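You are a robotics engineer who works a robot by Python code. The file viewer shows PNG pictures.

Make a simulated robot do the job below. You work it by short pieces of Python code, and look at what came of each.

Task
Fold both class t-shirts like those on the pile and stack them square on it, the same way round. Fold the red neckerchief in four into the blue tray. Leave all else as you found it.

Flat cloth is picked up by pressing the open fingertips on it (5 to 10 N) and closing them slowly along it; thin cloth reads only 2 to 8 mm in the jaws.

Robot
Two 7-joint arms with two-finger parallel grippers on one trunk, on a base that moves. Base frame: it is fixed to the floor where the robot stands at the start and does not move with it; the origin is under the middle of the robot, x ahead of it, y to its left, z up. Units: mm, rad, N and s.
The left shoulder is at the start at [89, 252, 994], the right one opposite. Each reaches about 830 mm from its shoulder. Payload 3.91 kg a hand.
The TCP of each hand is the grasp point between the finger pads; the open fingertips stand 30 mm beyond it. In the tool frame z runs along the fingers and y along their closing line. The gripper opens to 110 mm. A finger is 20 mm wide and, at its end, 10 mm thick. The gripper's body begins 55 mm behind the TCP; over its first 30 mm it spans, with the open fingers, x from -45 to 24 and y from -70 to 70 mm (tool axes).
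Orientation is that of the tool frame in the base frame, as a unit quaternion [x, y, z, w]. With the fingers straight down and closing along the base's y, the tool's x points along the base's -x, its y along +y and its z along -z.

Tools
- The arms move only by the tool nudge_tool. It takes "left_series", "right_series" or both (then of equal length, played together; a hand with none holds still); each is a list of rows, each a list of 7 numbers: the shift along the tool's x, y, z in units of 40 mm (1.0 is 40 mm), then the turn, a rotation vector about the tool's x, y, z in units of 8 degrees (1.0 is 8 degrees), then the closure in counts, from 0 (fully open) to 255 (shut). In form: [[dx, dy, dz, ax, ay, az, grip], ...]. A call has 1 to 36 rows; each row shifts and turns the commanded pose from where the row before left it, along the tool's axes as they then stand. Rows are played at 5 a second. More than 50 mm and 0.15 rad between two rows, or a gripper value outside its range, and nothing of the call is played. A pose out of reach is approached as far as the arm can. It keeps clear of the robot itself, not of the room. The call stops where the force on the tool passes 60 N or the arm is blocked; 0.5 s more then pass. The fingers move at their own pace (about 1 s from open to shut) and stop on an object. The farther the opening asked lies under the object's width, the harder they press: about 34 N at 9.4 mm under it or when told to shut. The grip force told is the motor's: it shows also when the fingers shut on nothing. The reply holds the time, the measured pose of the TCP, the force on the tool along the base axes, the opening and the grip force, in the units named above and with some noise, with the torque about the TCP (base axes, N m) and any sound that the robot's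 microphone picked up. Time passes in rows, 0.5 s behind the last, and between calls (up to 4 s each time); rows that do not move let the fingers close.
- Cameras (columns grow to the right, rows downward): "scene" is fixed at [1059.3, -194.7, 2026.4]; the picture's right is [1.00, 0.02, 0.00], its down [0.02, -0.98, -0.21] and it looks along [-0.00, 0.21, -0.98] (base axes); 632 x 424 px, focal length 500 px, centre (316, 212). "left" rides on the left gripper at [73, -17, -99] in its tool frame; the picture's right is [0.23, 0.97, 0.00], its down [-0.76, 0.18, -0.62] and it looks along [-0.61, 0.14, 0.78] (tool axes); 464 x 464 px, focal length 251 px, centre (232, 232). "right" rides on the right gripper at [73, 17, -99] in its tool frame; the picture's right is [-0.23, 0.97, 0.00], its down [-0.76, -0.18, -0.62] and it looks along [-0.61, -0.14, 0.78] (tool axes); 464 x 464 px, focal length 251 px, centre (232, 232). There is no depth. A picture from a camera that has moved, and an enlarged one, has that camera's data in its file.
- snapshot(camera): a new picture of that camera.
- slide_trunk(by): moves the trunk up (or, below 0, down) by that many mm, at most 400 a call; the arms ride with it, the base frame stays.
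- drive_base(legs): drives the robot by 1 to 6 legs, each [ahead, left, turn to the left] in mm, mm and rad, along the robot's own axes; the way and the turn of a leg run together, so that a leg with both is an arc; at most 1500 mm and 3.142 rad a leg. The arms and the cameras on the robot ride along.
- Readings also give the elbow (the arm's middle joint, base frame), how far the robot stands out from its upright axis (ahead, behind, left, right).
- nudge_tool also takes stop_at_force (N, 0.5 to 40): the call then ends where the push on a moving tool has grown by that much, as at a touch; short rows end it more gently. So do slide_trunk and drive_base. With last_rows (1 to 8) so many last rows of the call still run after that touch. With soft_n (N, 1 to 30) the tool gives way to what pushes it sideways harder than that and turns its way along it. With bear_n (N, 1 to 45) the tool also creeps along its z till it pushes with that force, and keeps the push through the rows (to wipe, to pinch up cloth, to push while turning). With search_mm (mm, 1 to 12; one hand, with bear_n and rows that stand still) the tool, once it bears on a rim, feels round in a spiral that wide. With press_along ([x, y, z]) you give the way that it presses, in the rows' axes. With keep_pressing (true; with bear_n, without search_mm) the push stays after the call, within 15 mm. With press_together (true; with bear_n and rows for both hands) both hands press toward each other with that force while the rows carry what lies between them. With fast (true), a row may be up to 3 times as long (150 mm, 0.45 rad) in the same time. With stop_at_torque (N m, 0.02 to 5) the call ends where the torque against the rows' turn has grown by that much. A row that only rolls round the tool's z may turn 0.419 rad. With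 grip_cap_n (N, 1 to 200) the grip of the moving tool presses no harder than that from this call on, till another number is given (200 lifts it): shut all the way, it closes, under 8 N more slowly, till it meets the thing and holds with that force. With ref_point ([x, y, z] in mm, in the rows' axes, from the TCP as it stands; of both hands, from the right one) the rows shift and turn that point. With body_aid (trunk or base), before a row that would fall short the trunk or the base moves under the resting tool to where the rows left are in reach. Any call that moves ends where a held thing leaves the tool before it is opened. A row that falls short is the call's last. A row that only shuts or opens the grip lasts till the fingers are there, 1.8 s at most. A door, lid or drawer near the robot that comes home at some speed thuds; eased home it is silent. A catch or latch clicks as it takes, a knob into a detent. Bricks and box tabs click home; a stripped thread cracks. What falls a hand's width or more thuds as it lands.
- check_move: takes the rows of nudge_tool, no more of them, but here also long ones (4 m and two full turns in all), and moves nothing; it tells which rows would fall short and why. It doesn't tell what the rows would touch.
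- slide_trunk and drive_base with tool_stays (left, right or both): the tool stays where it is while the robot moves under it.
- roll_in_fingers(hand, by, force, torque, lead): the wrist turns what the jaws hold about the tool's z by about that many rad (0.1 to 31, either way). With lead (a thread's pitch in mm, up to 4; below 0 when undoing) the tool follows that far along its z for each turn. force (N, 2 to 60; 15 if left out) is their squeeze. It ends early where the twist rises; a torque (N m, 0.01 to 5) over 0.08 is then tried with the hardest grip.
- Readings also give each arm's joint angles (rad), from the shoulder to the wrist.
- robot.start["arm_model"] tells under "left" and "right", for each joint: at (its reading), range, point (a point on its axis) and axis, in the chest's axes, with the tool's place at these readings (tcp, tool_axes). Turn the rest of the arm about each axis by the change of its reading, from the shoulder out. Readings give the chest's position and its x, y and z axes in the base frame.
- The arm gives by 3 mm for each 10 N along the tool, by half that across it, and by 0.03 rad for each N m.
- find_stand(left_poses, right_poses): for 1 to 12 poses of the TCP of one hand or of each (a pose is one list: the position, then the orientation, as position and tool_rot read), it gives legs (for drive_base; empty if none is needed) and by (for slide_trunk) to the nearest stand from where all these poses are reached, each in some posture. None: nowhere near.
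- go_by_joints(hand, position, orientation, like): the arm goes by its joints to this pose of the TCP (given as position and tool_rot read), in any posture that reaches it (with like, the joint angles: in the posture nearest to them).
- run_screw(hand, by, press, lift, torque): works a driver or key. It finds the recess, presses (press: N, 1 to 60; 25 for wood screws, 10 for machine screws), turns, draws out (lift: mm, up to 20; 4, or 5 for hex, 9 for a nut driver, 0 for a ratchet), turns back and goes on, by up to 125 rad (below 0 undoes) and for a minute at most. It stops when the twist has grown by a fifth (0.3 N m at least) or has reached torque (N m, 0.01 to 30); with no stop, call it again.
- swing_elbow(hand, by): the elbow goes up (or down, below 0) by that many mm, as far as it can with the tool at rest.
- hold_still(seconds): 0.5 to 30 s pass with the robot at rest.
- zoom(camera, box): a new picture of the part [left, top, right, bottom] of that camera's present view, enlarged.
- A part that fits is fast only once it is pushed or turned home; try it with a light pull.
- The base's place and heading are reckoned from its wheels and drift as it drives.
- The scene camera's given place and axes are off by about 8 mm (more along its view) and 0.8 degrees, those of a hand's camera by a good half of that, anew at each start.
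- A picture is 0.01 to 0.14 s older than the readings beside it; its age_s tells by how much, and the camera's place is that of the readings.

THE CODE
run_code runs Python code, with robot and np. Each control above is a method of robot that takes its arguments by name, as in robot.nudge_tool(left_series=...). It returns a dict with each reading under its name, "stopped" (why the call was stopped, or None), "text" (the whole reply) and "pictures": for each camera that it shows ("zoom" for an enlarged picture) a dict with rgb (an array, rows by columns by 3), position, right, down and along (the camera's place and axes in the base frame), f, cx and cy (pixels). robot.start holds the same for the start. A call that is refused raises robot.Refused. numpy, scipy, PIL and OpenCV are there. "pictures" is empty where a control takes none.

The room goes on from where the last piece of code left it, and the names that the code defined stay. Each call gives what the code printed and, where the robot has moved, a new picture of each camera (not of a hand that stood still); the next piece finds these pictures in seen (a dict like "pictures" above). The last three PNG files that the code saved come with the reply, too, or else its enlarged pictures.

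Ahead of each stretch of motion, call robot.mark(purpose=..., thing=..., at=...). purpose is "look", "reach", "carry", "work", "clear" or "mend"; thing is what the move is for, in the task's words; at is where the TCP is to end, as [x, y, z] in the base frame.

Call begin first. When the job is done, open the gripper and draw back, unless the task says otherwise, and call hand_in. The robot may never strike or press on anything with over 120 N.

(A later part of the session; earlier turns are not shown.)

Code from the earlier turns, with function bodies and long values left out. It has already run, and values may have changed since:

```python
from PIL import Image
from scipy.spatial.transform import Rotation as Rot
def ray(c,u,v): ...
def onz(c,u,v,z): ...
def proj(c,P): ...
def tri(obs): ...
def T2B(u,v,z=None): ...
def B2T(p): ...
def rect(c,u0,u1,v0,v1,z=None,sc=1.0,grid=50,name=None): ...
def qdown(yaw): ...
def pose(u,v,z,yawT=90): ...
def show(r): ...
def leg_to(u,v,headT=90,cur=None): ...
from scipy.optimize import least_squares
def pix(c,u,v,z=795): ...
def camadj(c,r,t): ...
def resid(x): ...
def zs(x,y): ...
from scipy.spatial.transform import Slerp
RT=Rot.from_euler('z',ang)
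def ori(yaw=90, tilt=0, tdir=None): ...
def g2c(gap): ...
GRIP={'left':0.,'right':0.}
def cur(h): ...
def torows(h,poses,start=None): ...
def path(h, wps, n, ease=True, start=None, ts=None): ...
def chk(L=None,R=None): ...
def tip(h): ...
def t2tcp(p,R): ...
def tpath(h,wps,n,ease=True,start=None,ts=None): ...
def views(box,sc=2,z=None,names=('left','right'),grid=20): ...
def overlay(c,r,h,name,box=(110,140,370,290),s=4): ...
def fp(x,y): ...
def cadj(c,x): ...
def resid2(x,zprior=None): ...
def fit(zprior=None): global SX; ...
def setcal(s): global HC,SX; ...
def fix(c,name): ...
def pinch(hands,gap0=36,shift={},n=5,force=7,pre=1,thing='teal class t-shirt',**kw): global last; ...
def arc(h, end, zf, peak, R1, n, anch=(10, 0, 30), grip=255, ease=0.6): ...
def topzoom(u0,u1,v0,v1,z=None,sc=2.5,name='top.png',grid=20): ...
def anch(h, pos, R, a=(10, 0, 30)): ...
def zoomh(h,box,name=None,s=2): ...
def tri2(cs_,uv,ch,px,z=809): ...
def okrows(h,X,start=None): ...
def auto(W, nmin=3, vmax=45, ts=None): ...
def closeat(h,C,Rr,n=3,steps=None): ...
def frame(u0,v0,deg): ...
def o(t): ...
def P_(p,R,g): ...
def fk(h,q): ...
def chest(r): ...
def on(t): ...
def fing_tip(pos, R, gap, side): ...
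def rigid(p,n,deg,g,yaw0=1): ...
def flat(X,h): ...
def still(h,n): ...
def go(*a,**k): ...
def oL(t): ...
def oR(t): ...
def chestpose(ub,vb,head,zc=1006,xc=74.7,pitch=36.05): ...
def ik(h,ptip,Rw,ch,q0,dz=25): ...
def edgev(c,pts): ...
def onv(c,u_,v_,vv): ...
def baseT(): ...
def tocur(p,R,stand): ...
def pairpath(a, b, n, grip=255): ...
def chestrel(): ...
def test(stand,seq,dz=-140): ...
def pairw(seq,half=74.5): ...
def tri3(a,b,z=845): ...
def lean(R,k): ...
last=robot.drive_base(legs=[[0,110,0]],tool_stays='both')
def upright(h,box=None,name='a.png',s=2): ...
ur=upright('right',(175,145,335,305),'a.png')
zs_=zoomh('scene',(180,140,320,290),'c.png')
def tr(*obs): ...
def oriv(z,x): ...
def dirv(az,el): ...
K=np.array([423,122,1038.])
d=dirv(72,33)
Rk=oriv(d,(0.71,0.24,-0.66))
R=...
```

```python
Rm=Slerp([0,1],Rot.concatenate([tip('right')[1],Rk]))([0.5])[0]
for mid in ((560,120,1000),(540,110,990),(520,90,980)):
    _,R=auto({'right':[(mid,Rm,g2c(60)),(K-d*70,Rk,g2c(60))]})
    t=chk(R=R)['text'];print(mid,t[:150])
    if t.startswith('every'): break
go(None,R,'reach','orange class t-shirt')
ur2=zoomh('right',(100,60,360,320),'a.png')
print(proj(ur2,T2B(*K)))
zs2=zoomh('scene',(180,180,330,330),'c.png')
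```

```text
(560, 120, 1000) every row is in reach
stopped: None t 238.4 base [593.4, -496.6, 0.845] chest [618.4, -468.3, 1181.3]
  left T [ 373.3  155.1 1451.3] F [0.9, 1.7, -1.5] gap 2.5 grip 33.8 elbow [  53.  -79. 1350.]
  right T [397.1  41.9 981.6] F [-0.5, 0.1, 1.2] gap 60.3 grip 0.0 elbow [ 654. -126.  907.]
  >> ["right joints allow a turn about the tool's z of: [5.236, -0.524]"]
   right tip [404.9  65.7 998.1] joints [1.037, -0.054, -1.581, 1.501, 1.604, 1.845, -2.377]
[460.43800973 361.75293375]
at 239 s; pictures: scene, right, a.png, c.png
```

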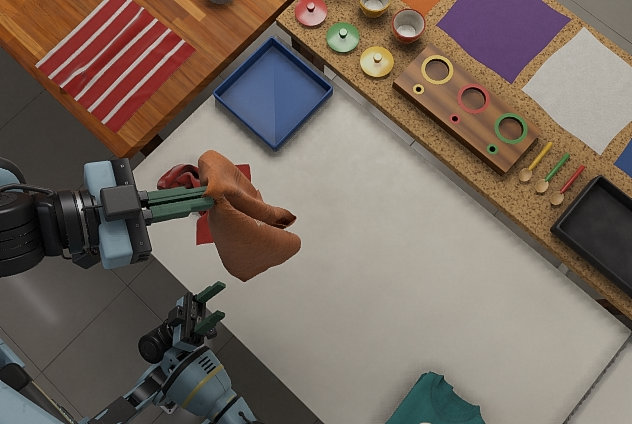

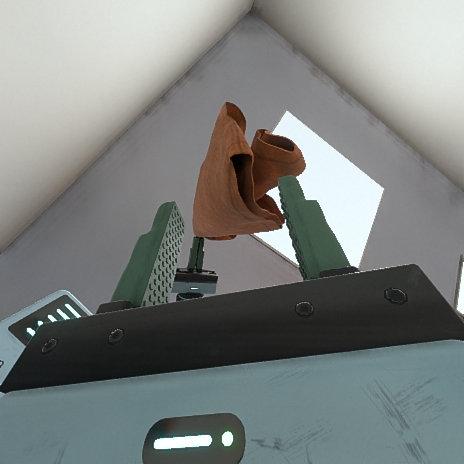

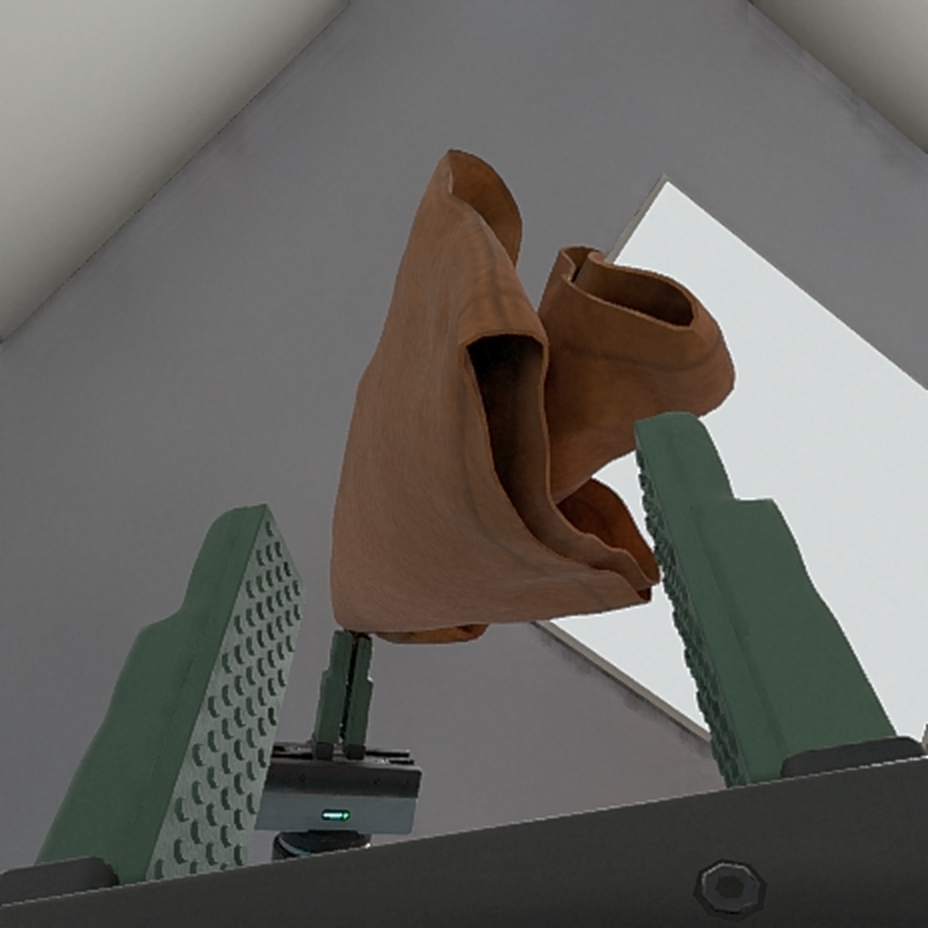

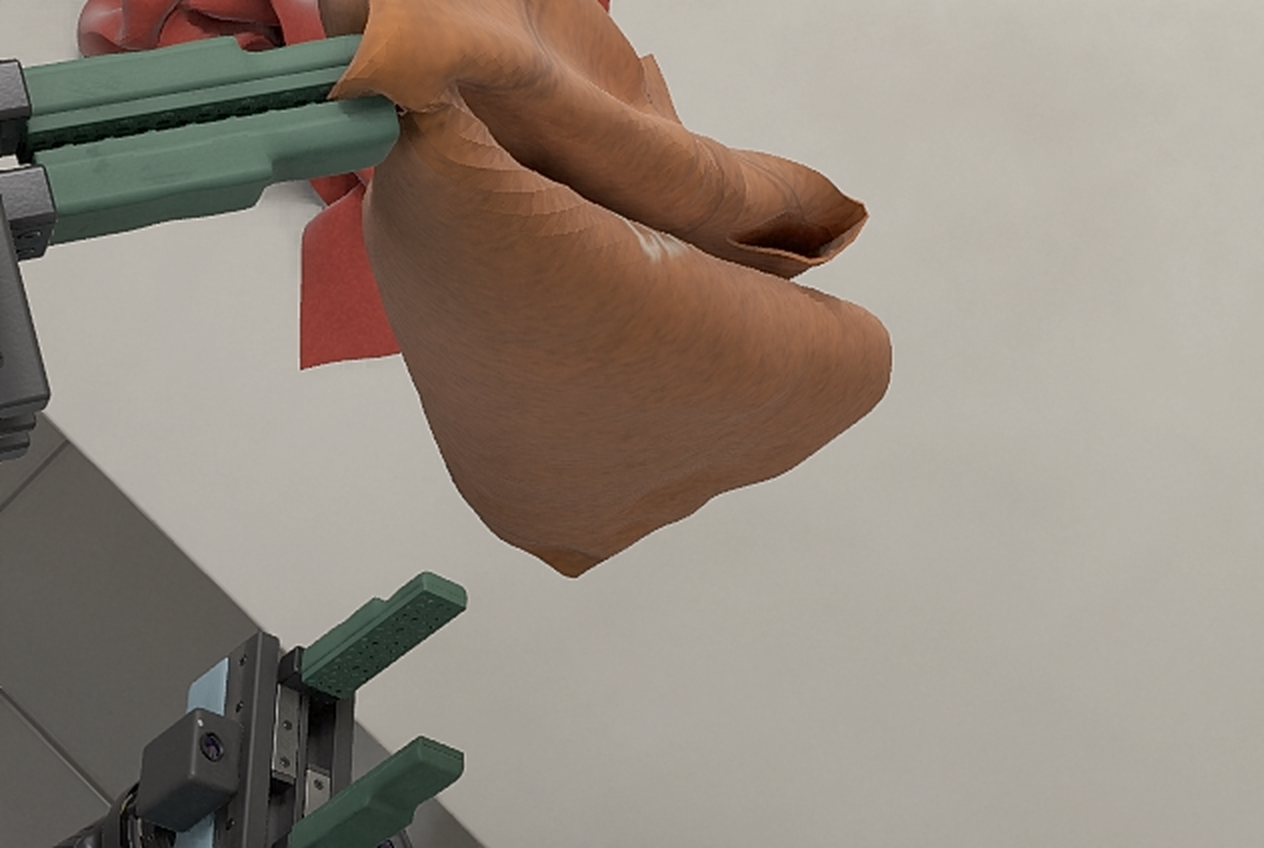

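```python
print(tr((ur,272,770),(ur2,467,347)),tr((ur,272,770),(ur2,505,335)),tr((ur2,467,347),(zs2,573,577)))
print('sleeve',tr((ur,335,822),(ur2,693,327)),tr((ur,540,622),(ur2,570,250)))
p,R_=tip('right')
for sy in(-1,1):
    for sx in(-1,1): print(sy,sx,np.round(proj(zs2,T2B(*p)+R_.apply([10*sx,30*sy,0]))))
def intool(h,P): p,R_=tip(h);return np.round(R_.inv().apply(T2B(*P)-T2B(*p)),1)
print(intool('right',tr((ur,272,770),(ur2,505,335))[0]))
```

```text
(array([ 424.1,  129.7, 1038.7]), [2.1, 2.1]) (array([ 418.1,  133.7, 1037.3]), [1.4, 1.4]) (array([ 421. ,  113. , 1020.9]), [2.0, 2.0])
sleeve (array([ 381.8,  161.5, 1027.1]), [2.0, 2.0]) (array([ 417.7,  214.1, 1085.7]), [3.0, 3.0])
-1 -1 [439. 714.]
-1 1 [484. 733.]
1 -1 [444. 574.]
1 1 [486. 593.]
[-1.   9.8 79. ]
at 239 s; pictures: none, as the robot has not moved
```

```python
def toolpt(h,v): p,R_=tip(h);return p+RT.inv().apply(R_.apply(v))
p1=toolpt('right',[-9,10,55]);p2=toolpt('right',[-9,10,99]);Rk=tip('right')[1];g50=g2c(50)
R=tpath('right',[(p1,Rk,g50),(p2,Rk,g50)],7)
R+=[(R[-1][0],Rk,g) for g in(g2c(36),g2c(24),g2c(14),255,255)]
go(None,R,'reach','orange class t-shirt')
ur2=zoomh('right',(100,60,360,320),'a.png')
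```

```text
stopped: None t 256.3 base [593.4, -496.6, 0.845] chest [618.3, -468.4, 1181.6]
  left T [ 373.5  154.9 1451.6] F [0.8, 1.9, -1.3] gap 2.5 grip 34.6 elbow [  53.  -79. 1350.]
  right T [ 409.1  125.1 1037.2] F [-0.6, -0.6, 1.2] gap 2.7 grip 33.8 elbow [ 659. -102.  927.]
  >> ["right joints allow a turn about the tool's z of: [5.236, -0.698]"]
   right tip [ 416.9  148.9 1053.7] joints [1.11, -0.042, -1.365, 1.48, 1.665, 1.623, -2.363]
at 257 s; pictures: scene, right, a.png
```

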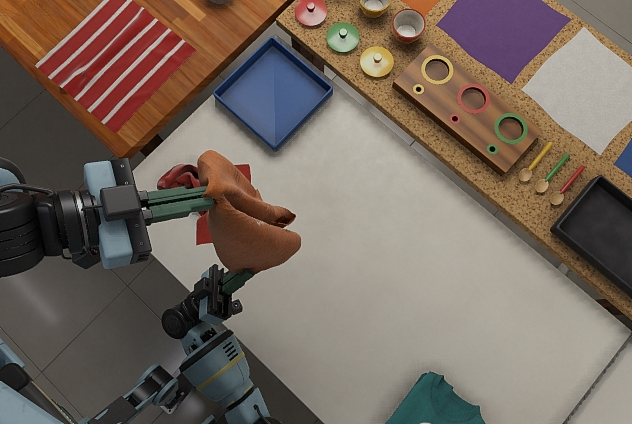

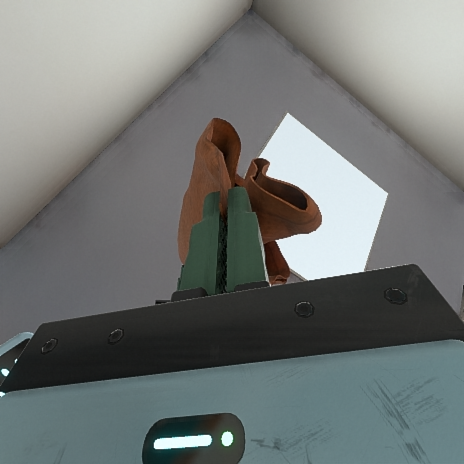

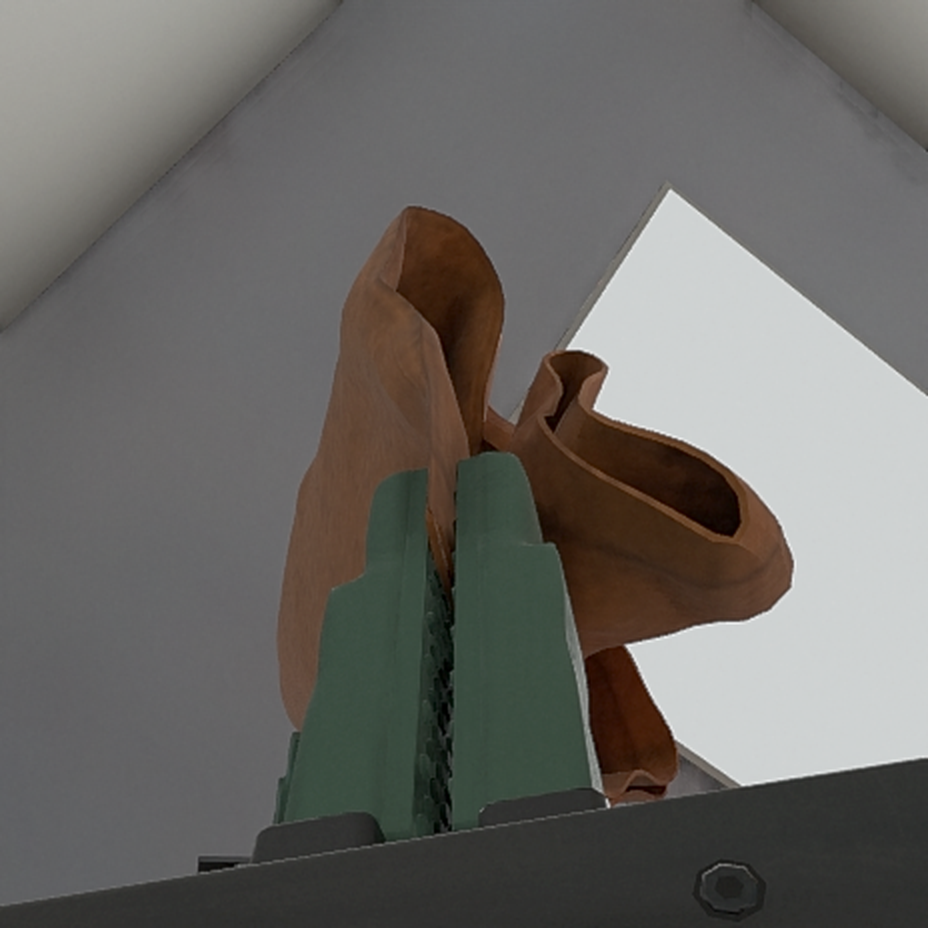

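```python
def track(h,X,q=None):
    # rough forecast of the joints along rows
    q=np.array(q if q is not None else last[h+'_joint angles']);b=baseT();cp,cR=chestpose(*b,**chestrel());out=[]
    for p,Rw,g in X:
        Rt=RT.inv()*Rw;q0=q.copy()
        def f(q):
            P,t,R=fk(h,q);Pw=cp+P@cR.T
            return np.r_[cp+cR@t-p,300*((Rot.from_matrix(cR)*R).inv()*Rt).as_rotvec(),0.004*(Pw[3][2]-(Pw[1][2]+Pw[5][2])/2-25),3*(q-q0)]
        q=least_squares(f,q0,max_nfev=20).x;out.append(q)
    return np.round(out,2)
R1=oriv(dirv(130,25),(0.5,0.6,-0.6));R2=oriv(dirv(130,-10),(0.75,0.6,-0.3));R3=oriv(dirv(105,-30),(1,0.2,0))
RL0=tip('left')[1]
W={'right':[((500,170,1130),R1,255),((570,165,1230),R2,255),((620,150,1320),R3,255)],
   'left':[((350,200,1400),RL0,255),((320,205,1310),RL0,255),((305,200,1190),RL0,255)]}
L,R=auto(W,nmin=18,ts=[0.36,0.68,1])
print(track('right',R)[::3]);print(chk(L,R)['text'])
print([int(np.linalg.norm(a[0]-b[0])) for a,b in zip(L,R)])
```

```text
[[ 1.13  0.02 -1.38  1.56  1.71  1.58 -2.36]
 [ 1.25  0.3  -1.45  1.85  1.9   1.37 -2.3 ]
 [ 1.44  0.66 -1.5   2.07  2.05  0.97 -2.05]
 [ 1.82  0.94 -1.61  2.22  2.48  0.64 -2.16]
 [ 2.64  1.   -2.09  2.25  3.35  0.42 -2.65]
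 [ 3.27  0.72 -2.57  2.19  3.96  0.3  -2.87]
 [ 3.61  0.15 -2.97  2.1   4.22 -0.11 -2.75]]
right hand would fall short: row 14, 15, 16, 17, 18, 19, 20, 21 (row 14: joint 1, 5 at its end (1 is at the shoulder); short by 21.0 mm and 0.105 rad; another posture of the arm reaches the last pose; with body_aid the robot looks for a place from which the rows are in reach)
[412, 407, 400, 391, 381, 370, 359, 348, 335, 321, 309, 301, 298, 299, 303, 311, 321, 332, 343, 354, 364]
at 257 s; pictures: scene
```

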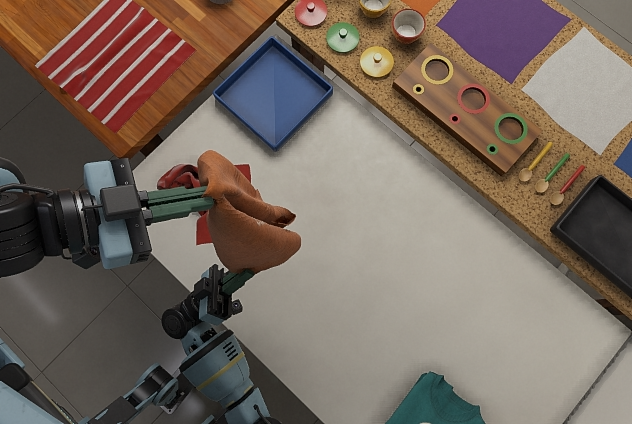

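```python
ch=chestpose(*baseT(),**chestrel())
R3=oriv(dirv(110,-30),(1,0.3,0));P3=np.array([630,150,1310.])
qf,e,Pw=ik('right',P3,R3,ch,np.array([2.4,.5,-1.5,1.8,1.5,-1.3,-.4]));print(qf.round(2),e,Pw[3].round())
q0=np.array(last['right_joint angles'])
for k in np.linspace(0,1,9):
    P,t,R_=fk('right',q0+(qf-q0)*k);tp=ch[0]+ch[1]@(t+R_.apply([0,0,30]));print(round(k,2),tp.round(),int(np.linalg.norm(tp-tip('left')[0])),(ch[1]@R_.apply([0,0,1])).round(2),(ch[0]+ch[1]@P[3]).round())
```

```text
[ 2.72  0.95 -1.64  2.05  1.44 -1.13 -0.63] 0.0004265366847243966 [ 956. -162. 1322.]
0.0 [ 417.  149. 1054.] 387 [0.26 0.79 0.55] [ 659. -102.  926.]
0.12 [ 377.  171. 1139.] 299 [-0.11  0.67  0.74] [700. -55. 973.]
0.25 [ 342.  168. 1199.] 244 [-0.47  0.47  0.75] [ 742.  -23. 1031.]
0.38 [ 323.  157. 1230.] 219 [-0.75  0.31  0.58] [ 782.   -8. 1095.]
0.5 [ 330.  152. 1240.] 208 [-0.92  0.25  0.3 ] [ 822.  -10. 1159.]
0.62 [ 367.  157. 1244.] 197 [-0.95  0.31 -0.01] [ 859.  -30. 1218.]
0.75 [ 434.  167. 1254.] 190 [-0.84  0.47 -0.28] [ 895.  -65. 1268.]
0.88 [ 525.  169. 1277.] 212 [-0.6   0.66 -0.44] [ 927. -111. 1303.]
1.0 [ 630.  150. 1310.] 276 [-0.3   0.81 -0.5 ] [ 956. -162. 1322.]
at 257 s; pictures: none, as the robot has not moved
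```

```python
R1=oriv(dirv(120,25),(0.6,0.5,-0.6));R2=oriv(dirv(140,3),(0.5,0.65,-0.55))
RL1=ori(55,55,55)
W={'right':[((530,165,1110),R1,255),((610,170,1200),R2,255)],'left':[((340,200,1370),RL0,255),((285,195,1200),RL1,255)]}
L,R=auto(W,nmin=16,ts=[0.5,1])
print([int(np.linalg.norm(a[0]-b[0])) for a,b in zip(L,R)])
go(L,R,'work','orange class t-shirt')
zs2=zoomh('scene',(130,150,380,350),'c.png')
```

```text
[413, 408, 402, 394, 385, 376, 367, 360, 353, 346, 342, 340, 343, 348, 355, 363]
stopped: None t 260.4 base [593.4, -496.6, 0.845] chest [618.4, -468.1, 1180.7]
  left T [ 270.6  175.3 1216.6] F [0.7, 1.2, -0.6] gap 2.5 grip 34.4 elbow [ -59. -116. 1221.]
  right T [ 633.3  151.4 1198.6] F [-1.0, 0.5, 0.5] gap 2.7 grip 33.9 elbow [1006. -180. 1180.]
  >> ["left joints allow a turn about the tool's z of: [3.491, -2.443]", "right joints allow a turn about the tool's z of: [5.236, -1.92]"]
   left tip [ 284.8  195.4 1199.4] joints [2.169, 0.967, -1.33, 1.981, 1.408, -1.025, 0.515]
   right tip [ 610.4  170.7 1200.1] joints [2.025, 1.223, -1.578, 2.145, 2.759, 0.063, -2.128]
at 261 s; pictures: scene, right, left, c.png
```

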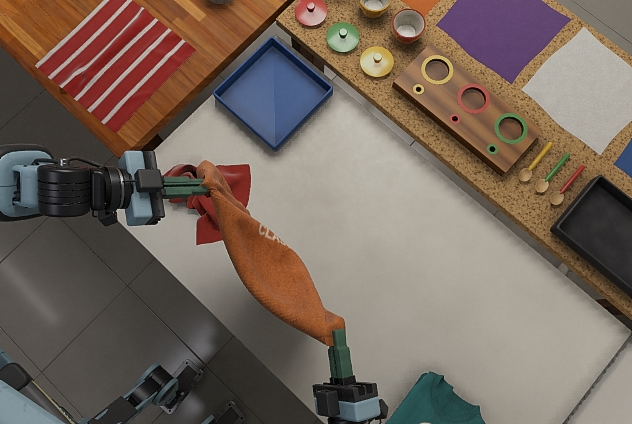

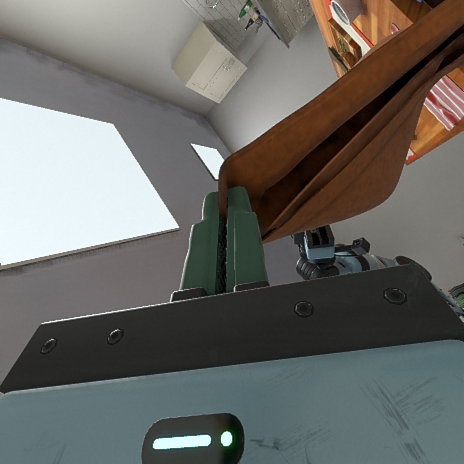

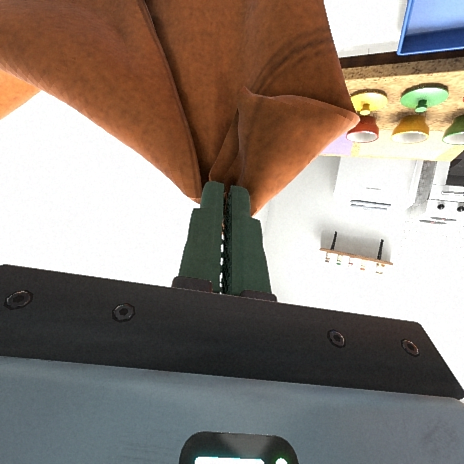

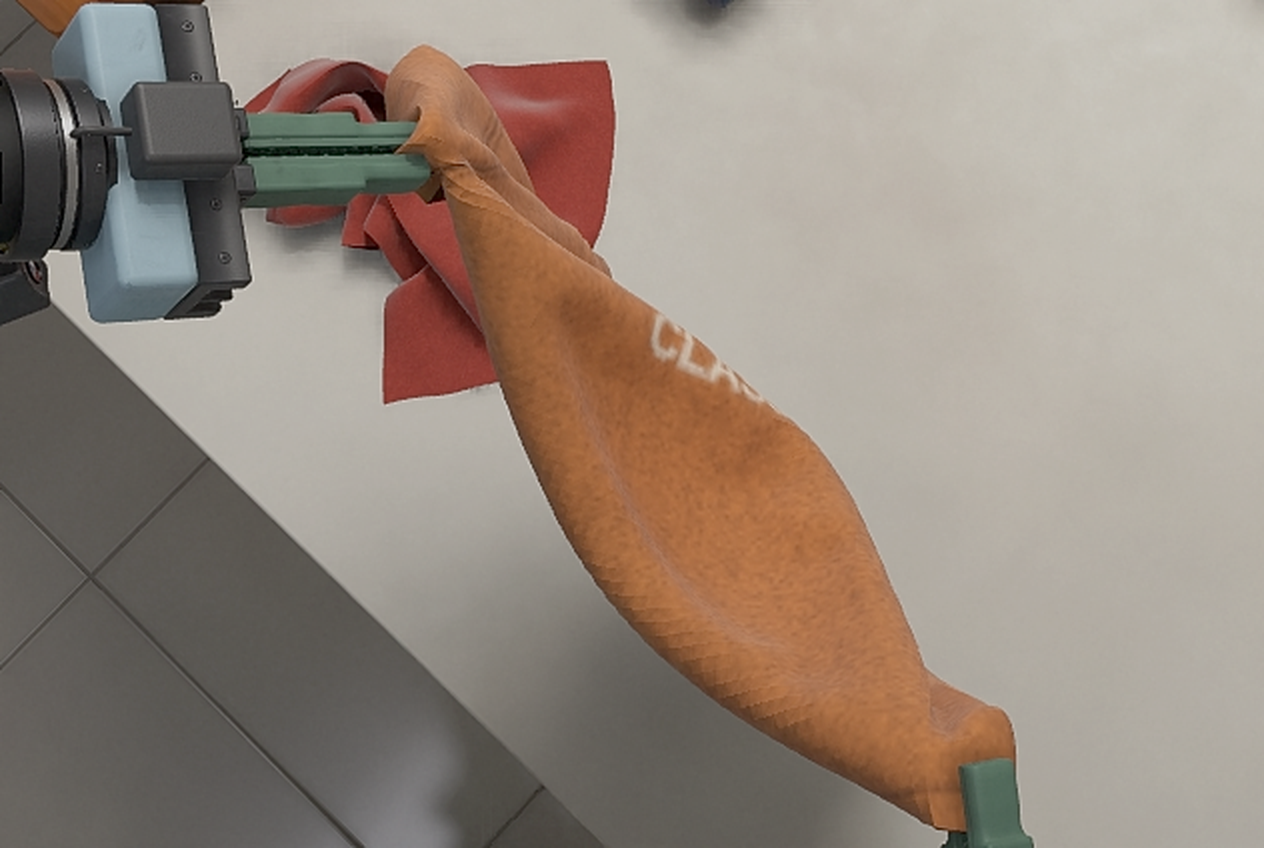

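```python
R3=oriv(dirv(112,-32),(1,0.3,0));P3=np.array([590,160,1335.])
qf,e,Pw=ik('right',P3,R3,ch,np.array([2.4,.5,-1.5,1.8,1.5,-1.3,-.4]));print(qf.round(2),e,Pw[3].round())
q0=np.array(last['right_joint angles']);ds=[]
for k in np.linspace(0,1,9):
    P,t,R_=fk('right',q0+(qf-q0)*k);tp=ch[0]+ch[1]@(t+R_.apply([0,0,30]));ds.append(np.linalg.norm(tp-tip('left')[0]));print(tp.round(),int(ds[-1]))
assert max(ds)<410
def gbj(h,P,R_,like,purpose,thing):
    global last
    tc=[float(x) for x in T2B(*t2tcp(P,R_))];robot.mark(purpose=purpose,thing=thing,at=tc)
    last=robot.go_by_joints(hand=h,position=tc,orientation=[float(x) for x in R_.as_quat()],like=[float(x) for x in like]);show(last);print(last[h+'_joint angles'],tip(h)[0])
    if last['stopped']: raise RuntimeError(last['stopped'])
gbj('right',P3,R3,qf,'work','orange class t-shirt')
```

```text
[ 2.67  0.8  -1.53  1.91  1.49 -1.2  -0.65] 0.00026928054281632016 [ 922. -130. 1337.]
[ 611.  171. 1202.] 327
[ 578.  150. 1226.] 297
[ 553.  131. 1239.] 278
[ 538.  119. 1244.] 267
[ 533.  116. 1247.] 264
[ 537.  122. 1254.] 267
[ 549.  134. 1269.] 279
[ 567.  149. 1295.] 301
[ 590.  160. 1335.] 335
stopped: None t 265.2 base [593.4, -496.6, 0.845] chest [618.4, -468.1, 1180.7]
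  left T [ 270.8  175.4 1217.3] F [0.7, 1.6, -0.8] gap 2.5 grip 34.0 elbow [ -58. -115. 1221.]
  right T [ 599.3  136.9 1351.2] F [-0.5, 0.7, 0.3] gap 2.7 grip 33.7 elbow [ 921. -122. 1329.]
[2.625, 0.801, -1.468, 1.911, 1.466, -1.234, -0.656] [ 589.72801065  160.47675679 1335.30805382]
at 266 s; pictures: scene, right
```

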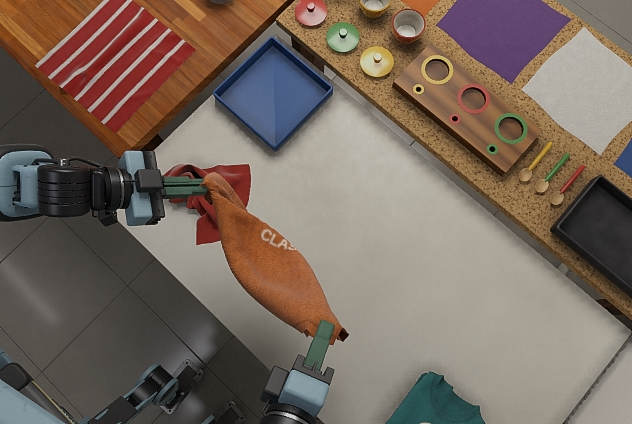

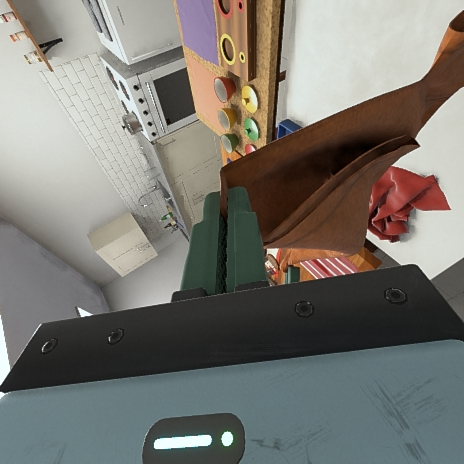

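```python
RL2=ori(40,65,40)
L=tpath('left',[((330,190,1090),RL1,255),((400,180,1010),RL2,255)],9)
p=L[-1];L+=[(p[0],RL2,g2c(40))]
GRIP['left']=g2c(40)
L+=tpath('left',[((340,120,1015),ori(35,70,35),g2c(60)),((300,70,1020),ori(25,75,25),g2c(60))],7,start=(np.array([400,180,1010.]),RL2))
GRIP['left']=255
go(L,None,'clear','orange class t-shirt')
ul=upright('left',(90,20,370,300),'a.png')
ur=upright('right',None,'b.png')
zs2=zoomh('scene',(250,250,400,400),'c.png')
```

```text
stopped: None t 270.4 base [593.4, -496.6, 0.845] chest [618.3, -468.8, 1182.8]
  left T [ 273.3   57.7 1027. ] F [0.0, 1.0, -0.3] gap 59.6 grip 0.0 elbow [-104. -191. 1224.]
  right T [ 599.7  137.2 1350.8] F [-0.4, 0.2, -0.2] gap 2.7 grip 34.2 elbow [ 921. -123. 1330.]
  >> ["left joints allow a turn about the tool's z of: [5.411, -2.443]"]
   left tip [ 299.5   70.  1019.1] joints [2.498, 1.189, -2.539, 2.246, 0.881, 0.253, 0.487]
at 273 s; pictures: scene, left, a.png, b.png, c.png
```

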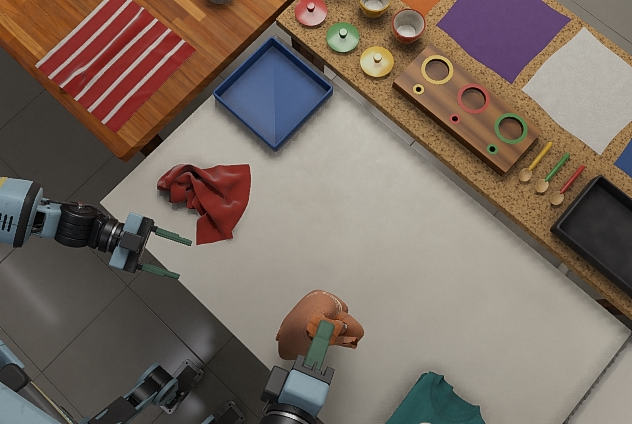

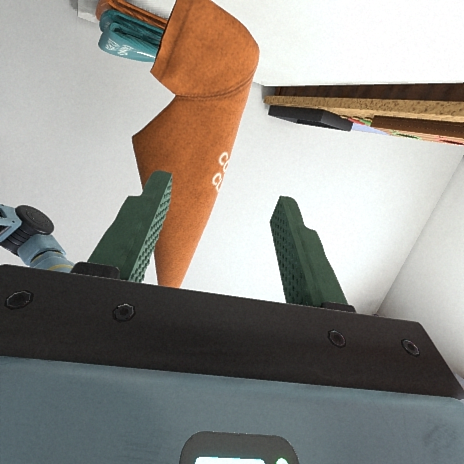

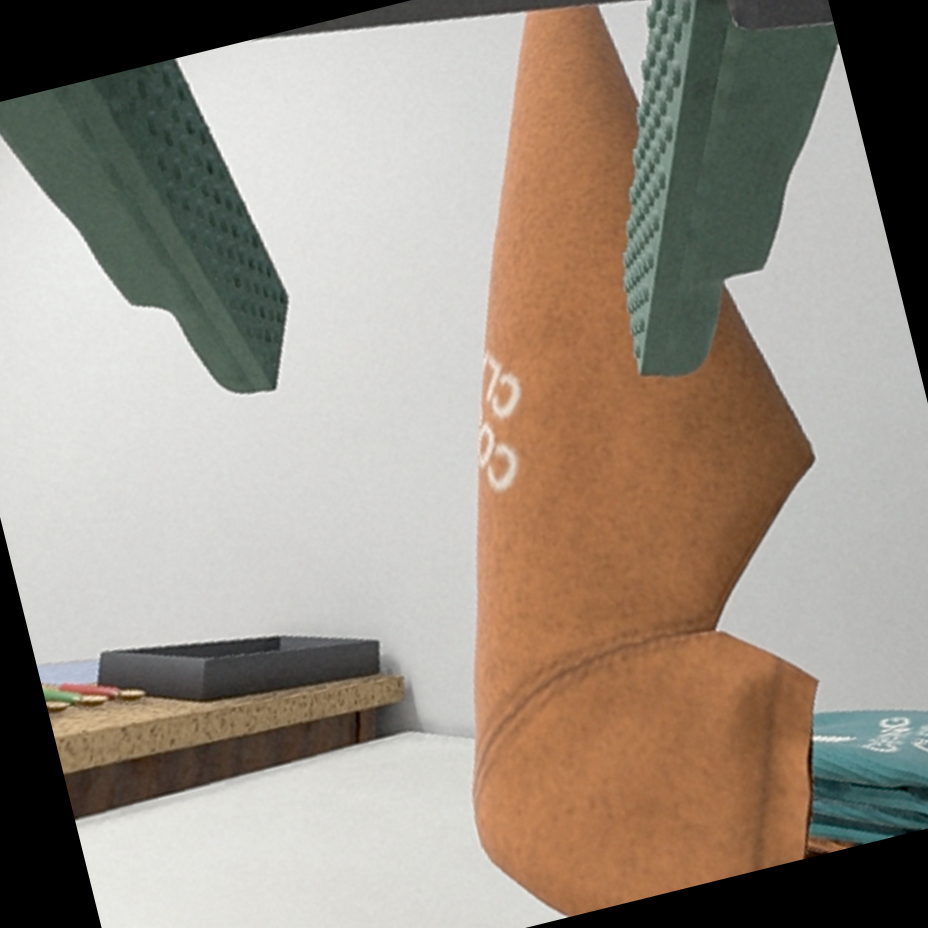

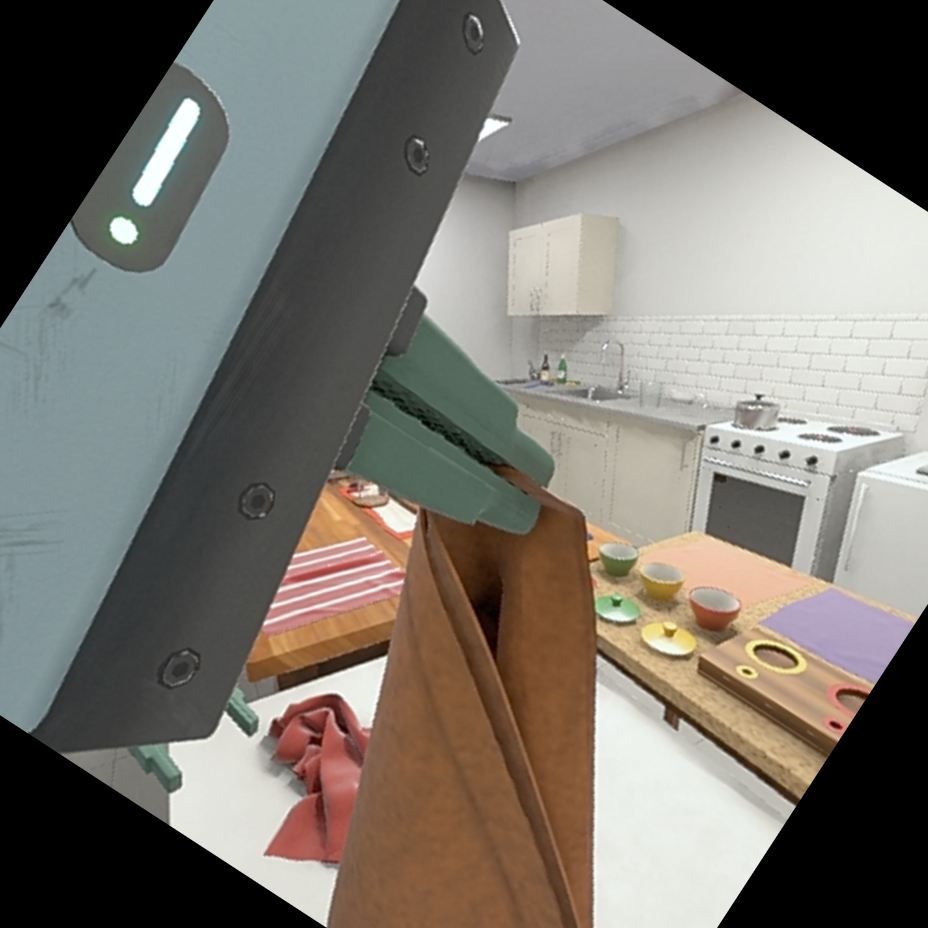

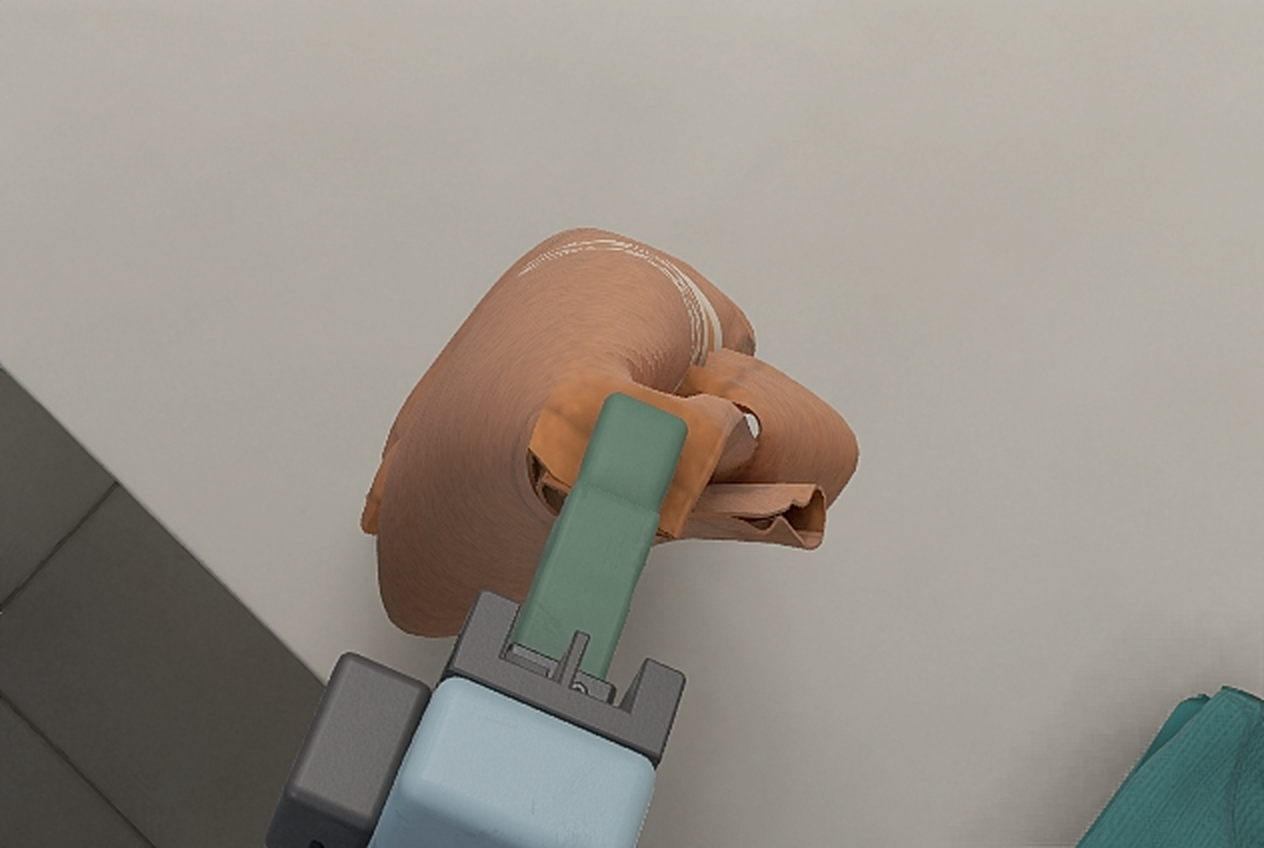

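```python
for az,el,P4 in((50,-38,(520,250,1350)),(55,-35,(540,250,1350)),(60,-33,(540,240,1350)),(65,-30,(540,240,1350))):
    R4=oriv(dirv(az,el),dirv(az-95,0))
    L,R=auto({'right':[(P4,R4,255)],'left':[((380,20,1020),ori(62,80,62),g2c(60))]},nmin=12)
    t=chk(L,R)['text'];print(az,t[:200])
    if t.startswith('every'): break
go(L,R,'reach','orange class t-shirt')
ul=upright('left',(90,20,370,300),'a.png')
ur=upright('right',None,'b.png')
zs2=zoomh('scene',(250,190,400,340),'c.png')
```

```text
50 left hand would fall short: row 6, 7, 8, 9, 10, 11, 12 (row 6: joint 4 at its end (1 is at the shoulder); short by 10.0 mm and 0.052 rad; the last pose is in reach with the trunk moved by 50.0 mm; wit
55 left hand would fall short: row 6, 7, 8, 9, 10, 11, 12 (row 6: joint 4 at its end (1 is at the shoulder); short by 10.0 mm and 0.052 rad; the last pose is in reach with the trunk moved by 50.0 mm; wit
60 left hand would fall short: row 6, 7, 8, 9, 10, 11, 12 (row 6: joint 4 at its end (1 is at the shoulder); short by 10.0 mm and 0.052 rad; the last pose is in reach with the trunk moved by 50.0 mm; wit
65 left hand would fall short: row 6, 7, 8, 9, 10, 11, 12 (row 6: joint 4 at its end (1 is at the shoulder); short by 10.0 mm and 0.052 rad; the last pose is in reach with the trunk moved by 50.0 mm; wit
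CHECK: left hand would fall short: row 6, 7, 8, 9, 10, 11, 12 (row 6: joint 4 at its end (1 is at the shoulder); short by 10.0 mm and 0.052 rad; the last pose is in reach with the trunk moved by 50.0 mm; with body_aid the robot looks for a place from which the rows are in reach)
Traceback (most recent call last):
  File "code98", line 7, in <module>
    go(L,R,'reach','orange class t-shirt')
    ~~^^^^^^^^^^^^^^^^^^^^^^^^^^^^^^^^^^^^
  File "code50", line 6, in go
    if r is None: raise RuntimeError('reach check failed; nothing moved')
                  ^^^^^^^^^^^^^^^^^^^^^^^^^^^^^^^^^^^^^^^^^^^^^^^^^^^^^^^
RuntimeError: reach check failed; nothing moved
at 273 s; pictures: scene
```

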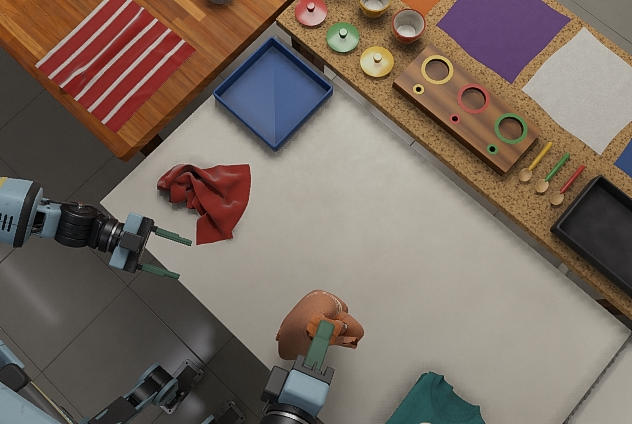

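```python
for az,el,P4 in((50,-38,(520,250,1350)),(55,-35,(540,250,1350)),(60,-33,(540,240,1350)),(65,-30,(540,240,1350))):
    R4=oriv(dirv(az,el),dirv(az-95,0))
    L,R=auto({'right':[(P4,R4,255)],'left':[((420,50,1000),ori(55,80,55),g2c(60))]},nmin=12)
    t=chk(L,R)['text'];print(az,t[:200])
    if t.startswith('every'): break
go(L,R,'reach','orange class t-shirt')
ul=upright('left',(90,20,370,300),'a.png')
ur=upright('right',None,'b.png')
zs2=zoomh('scene',(250,190,400,340),'c.png')
```

```text
50 left hand would fall short: row 10 (row 10: joint 4 at its end (1 is at the shoulder); short by 11.0 mm and 0.052 rad; another posture of the arm reaches the last pose; with body_aid the robot looks f
55 left hand would fall short: row 10 (row 10: joint 4 at its end (1 is at the shoulder); short by 11.0 mm and 0.052 rad; another posture of the arm reaches the last pose; with body_aid the robot looks f
60 left hand would fall short: row 10 (row 10: joint 4 at its end (1 is at the shoulder); short by 11.0 mm and 0.052 rad; another posture of the arm reaches the last pose; with body_aid the robot looks f
65 left hand would fall short: row 10 (row 10: joint 4 at its end (1 is at the shoulder); short by 11.0 mm and 0.052 rad; another posture of the arm reaches the last pose; with body_aid the robot looks f
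CHECK: left hand would fall short: row 10 (row 10: joint 4 at its end (1 is at the shoulder); short by 11.0 mm and 0.052 rad; another posture of the arm reaches the last pose; with body_aid the robot looks for a place from which the rows are in reach)
Traceback (most recent call last):
  File "code99", line 7, in <module>
    go(L,R,'reach','orange class t-shirt')
    ~~^^^^^^^^^^^^^^^^^^^^^^^^^^^^^^^^^^^^
  File "code50", line 6, in go
    if r is None: raise RuntimeError('reach check failed; nothing moved')
                  ^^^^^^^^^^^^^^^^^^^^^^^^^^^^^^^^^^^^^^^^^^^^^^^^^^^^^^^
RuntimeError: reach check failed; nothing moved
at 273 s; pictures: scene
```

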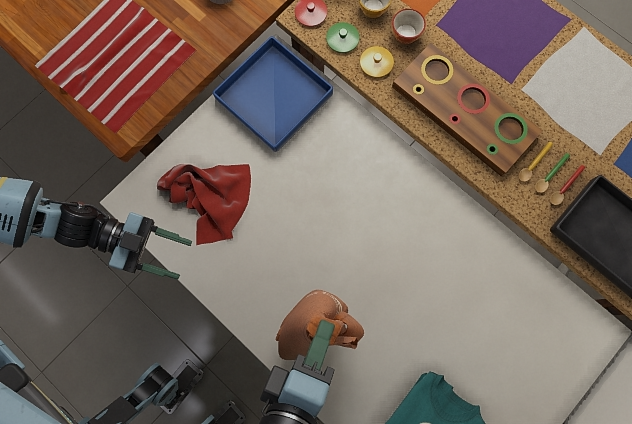

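```python
show(last);print(GRIP)
c=robot.snapshot(camera='scene')['pictures']['scene']
Image.fromarray((255*(c['rgb']/255.)**0.75).astype('u1')).resize((1264,848),Image.LANCZOS).save('s.png')
cl=upright('left',name='l.png');cr=upright('right',name='r.png')
```

```text
stopped: None t 270.4 base [593.4, -496.6, 0.845] chest [618.3, -468.8, 1182.8]
  left T [ 273.3   57.7 1027. ] F [0.0, 1.0, -0.3] gap 59.6 grip 0.0 elbow [-104. -191. 1224.]
  right T [ 599.7  137.2 1350.8] F [-0.4, 0.2, -0.2] gap 2.7 grip 34.2 elbow [ 921. -123. 1330.]
{'left': np.float64(115.90909090909092), 'right': np.float64(255.0)}
at 273 s; pictures: s.png, l.png, r.png
```

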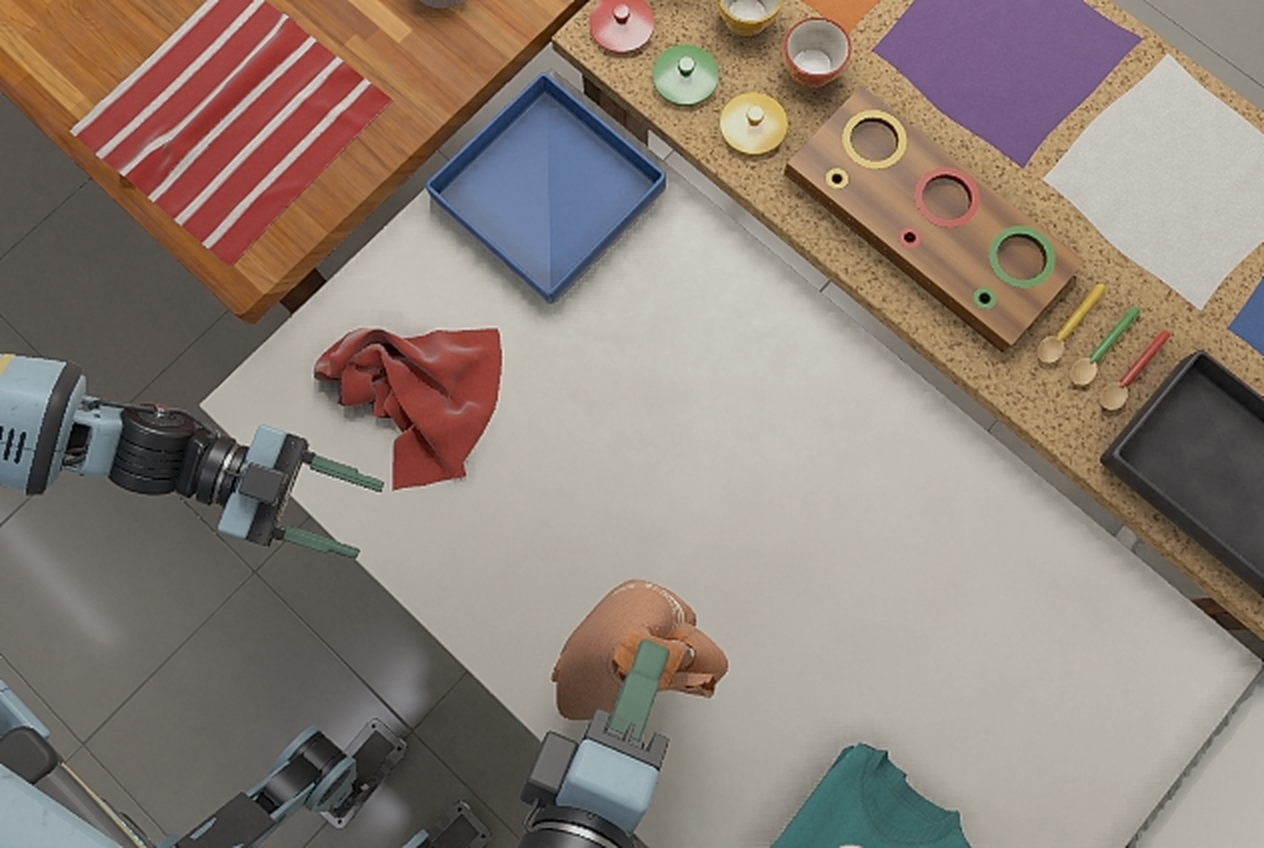

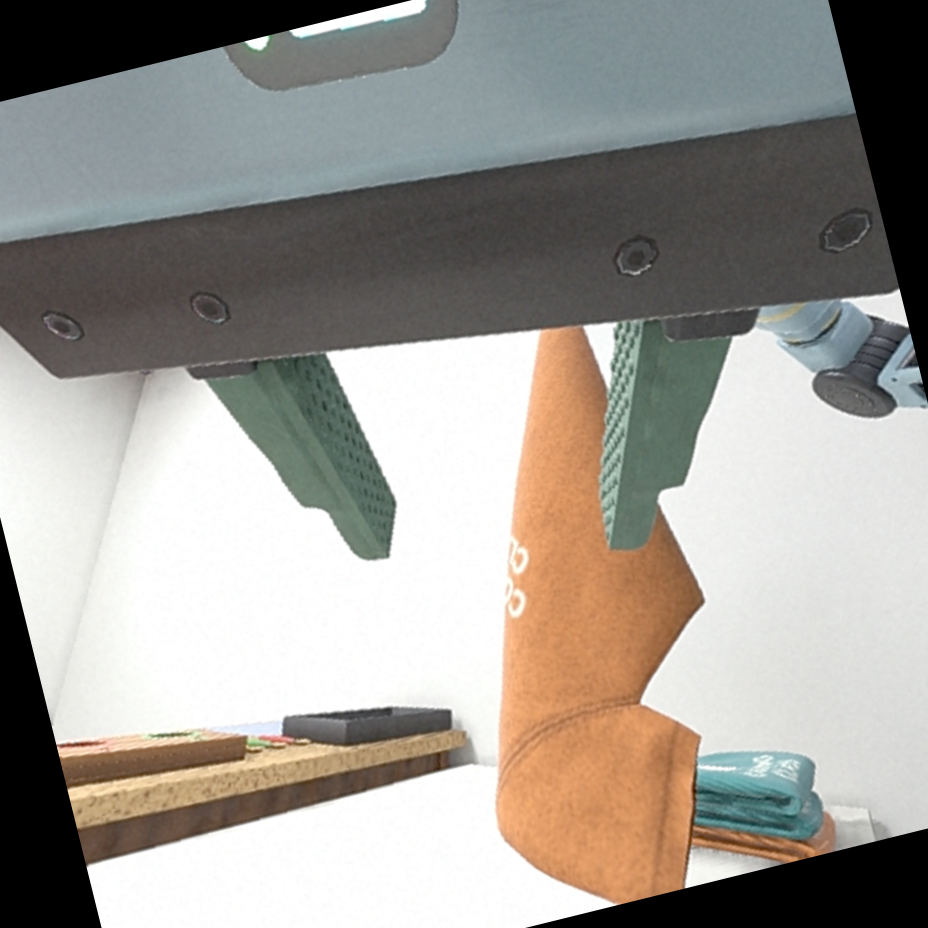

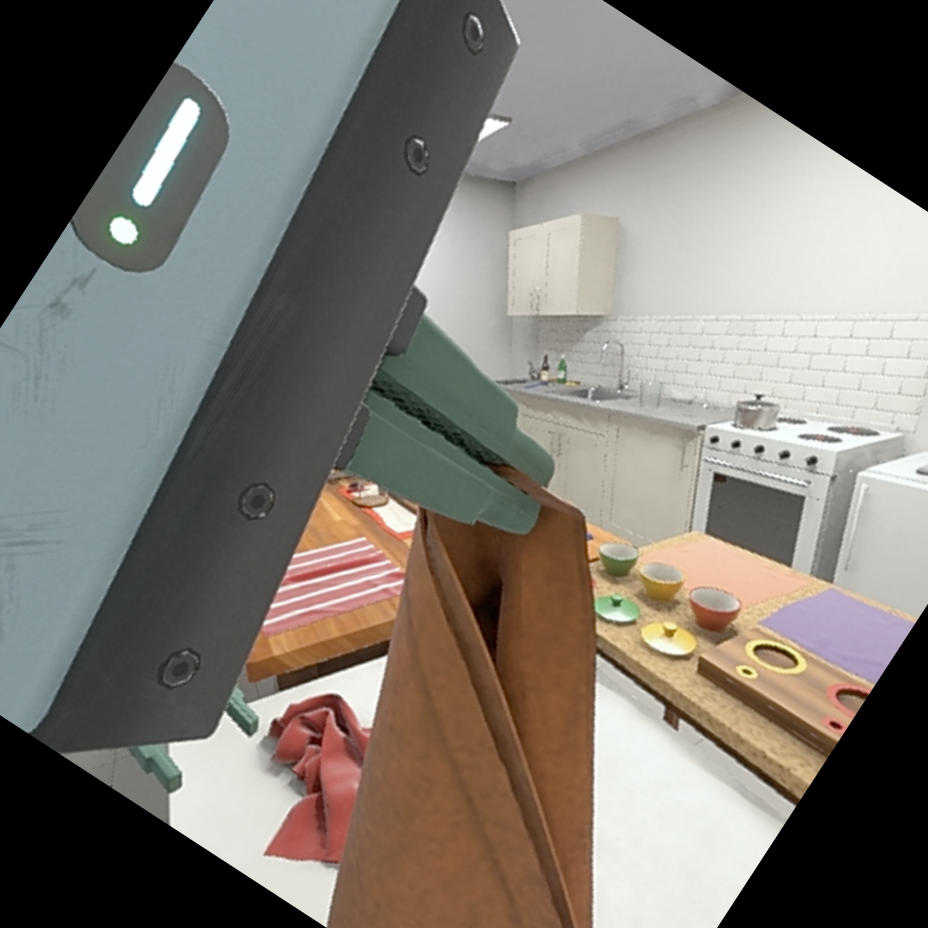

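```python
zs=zoomh('scene',(265,275,385,375),'zs.png',s=1.6)
zl=upright('left',(60,60,300,300),name='l.png',s=2)
print(np.round(B2T(cl['position'])))
for px in [(703,600),(640,703),(698,737),(560,330)]:
    p,d=ray(cl,*px);print(px,np.round(RT.inv().apply(d),3))
```

```text
[177.  -3. 981.]
(703, 600) [0.98  0.162 0.111]
(640, 703) [ 0.957  0.286 -0.055]
(698, 737) [ 0.974  0.204 -0.102]
(560, 330) [0.751 0.291 0.593]
at 273 s; pictures: zs.png, l.png
```

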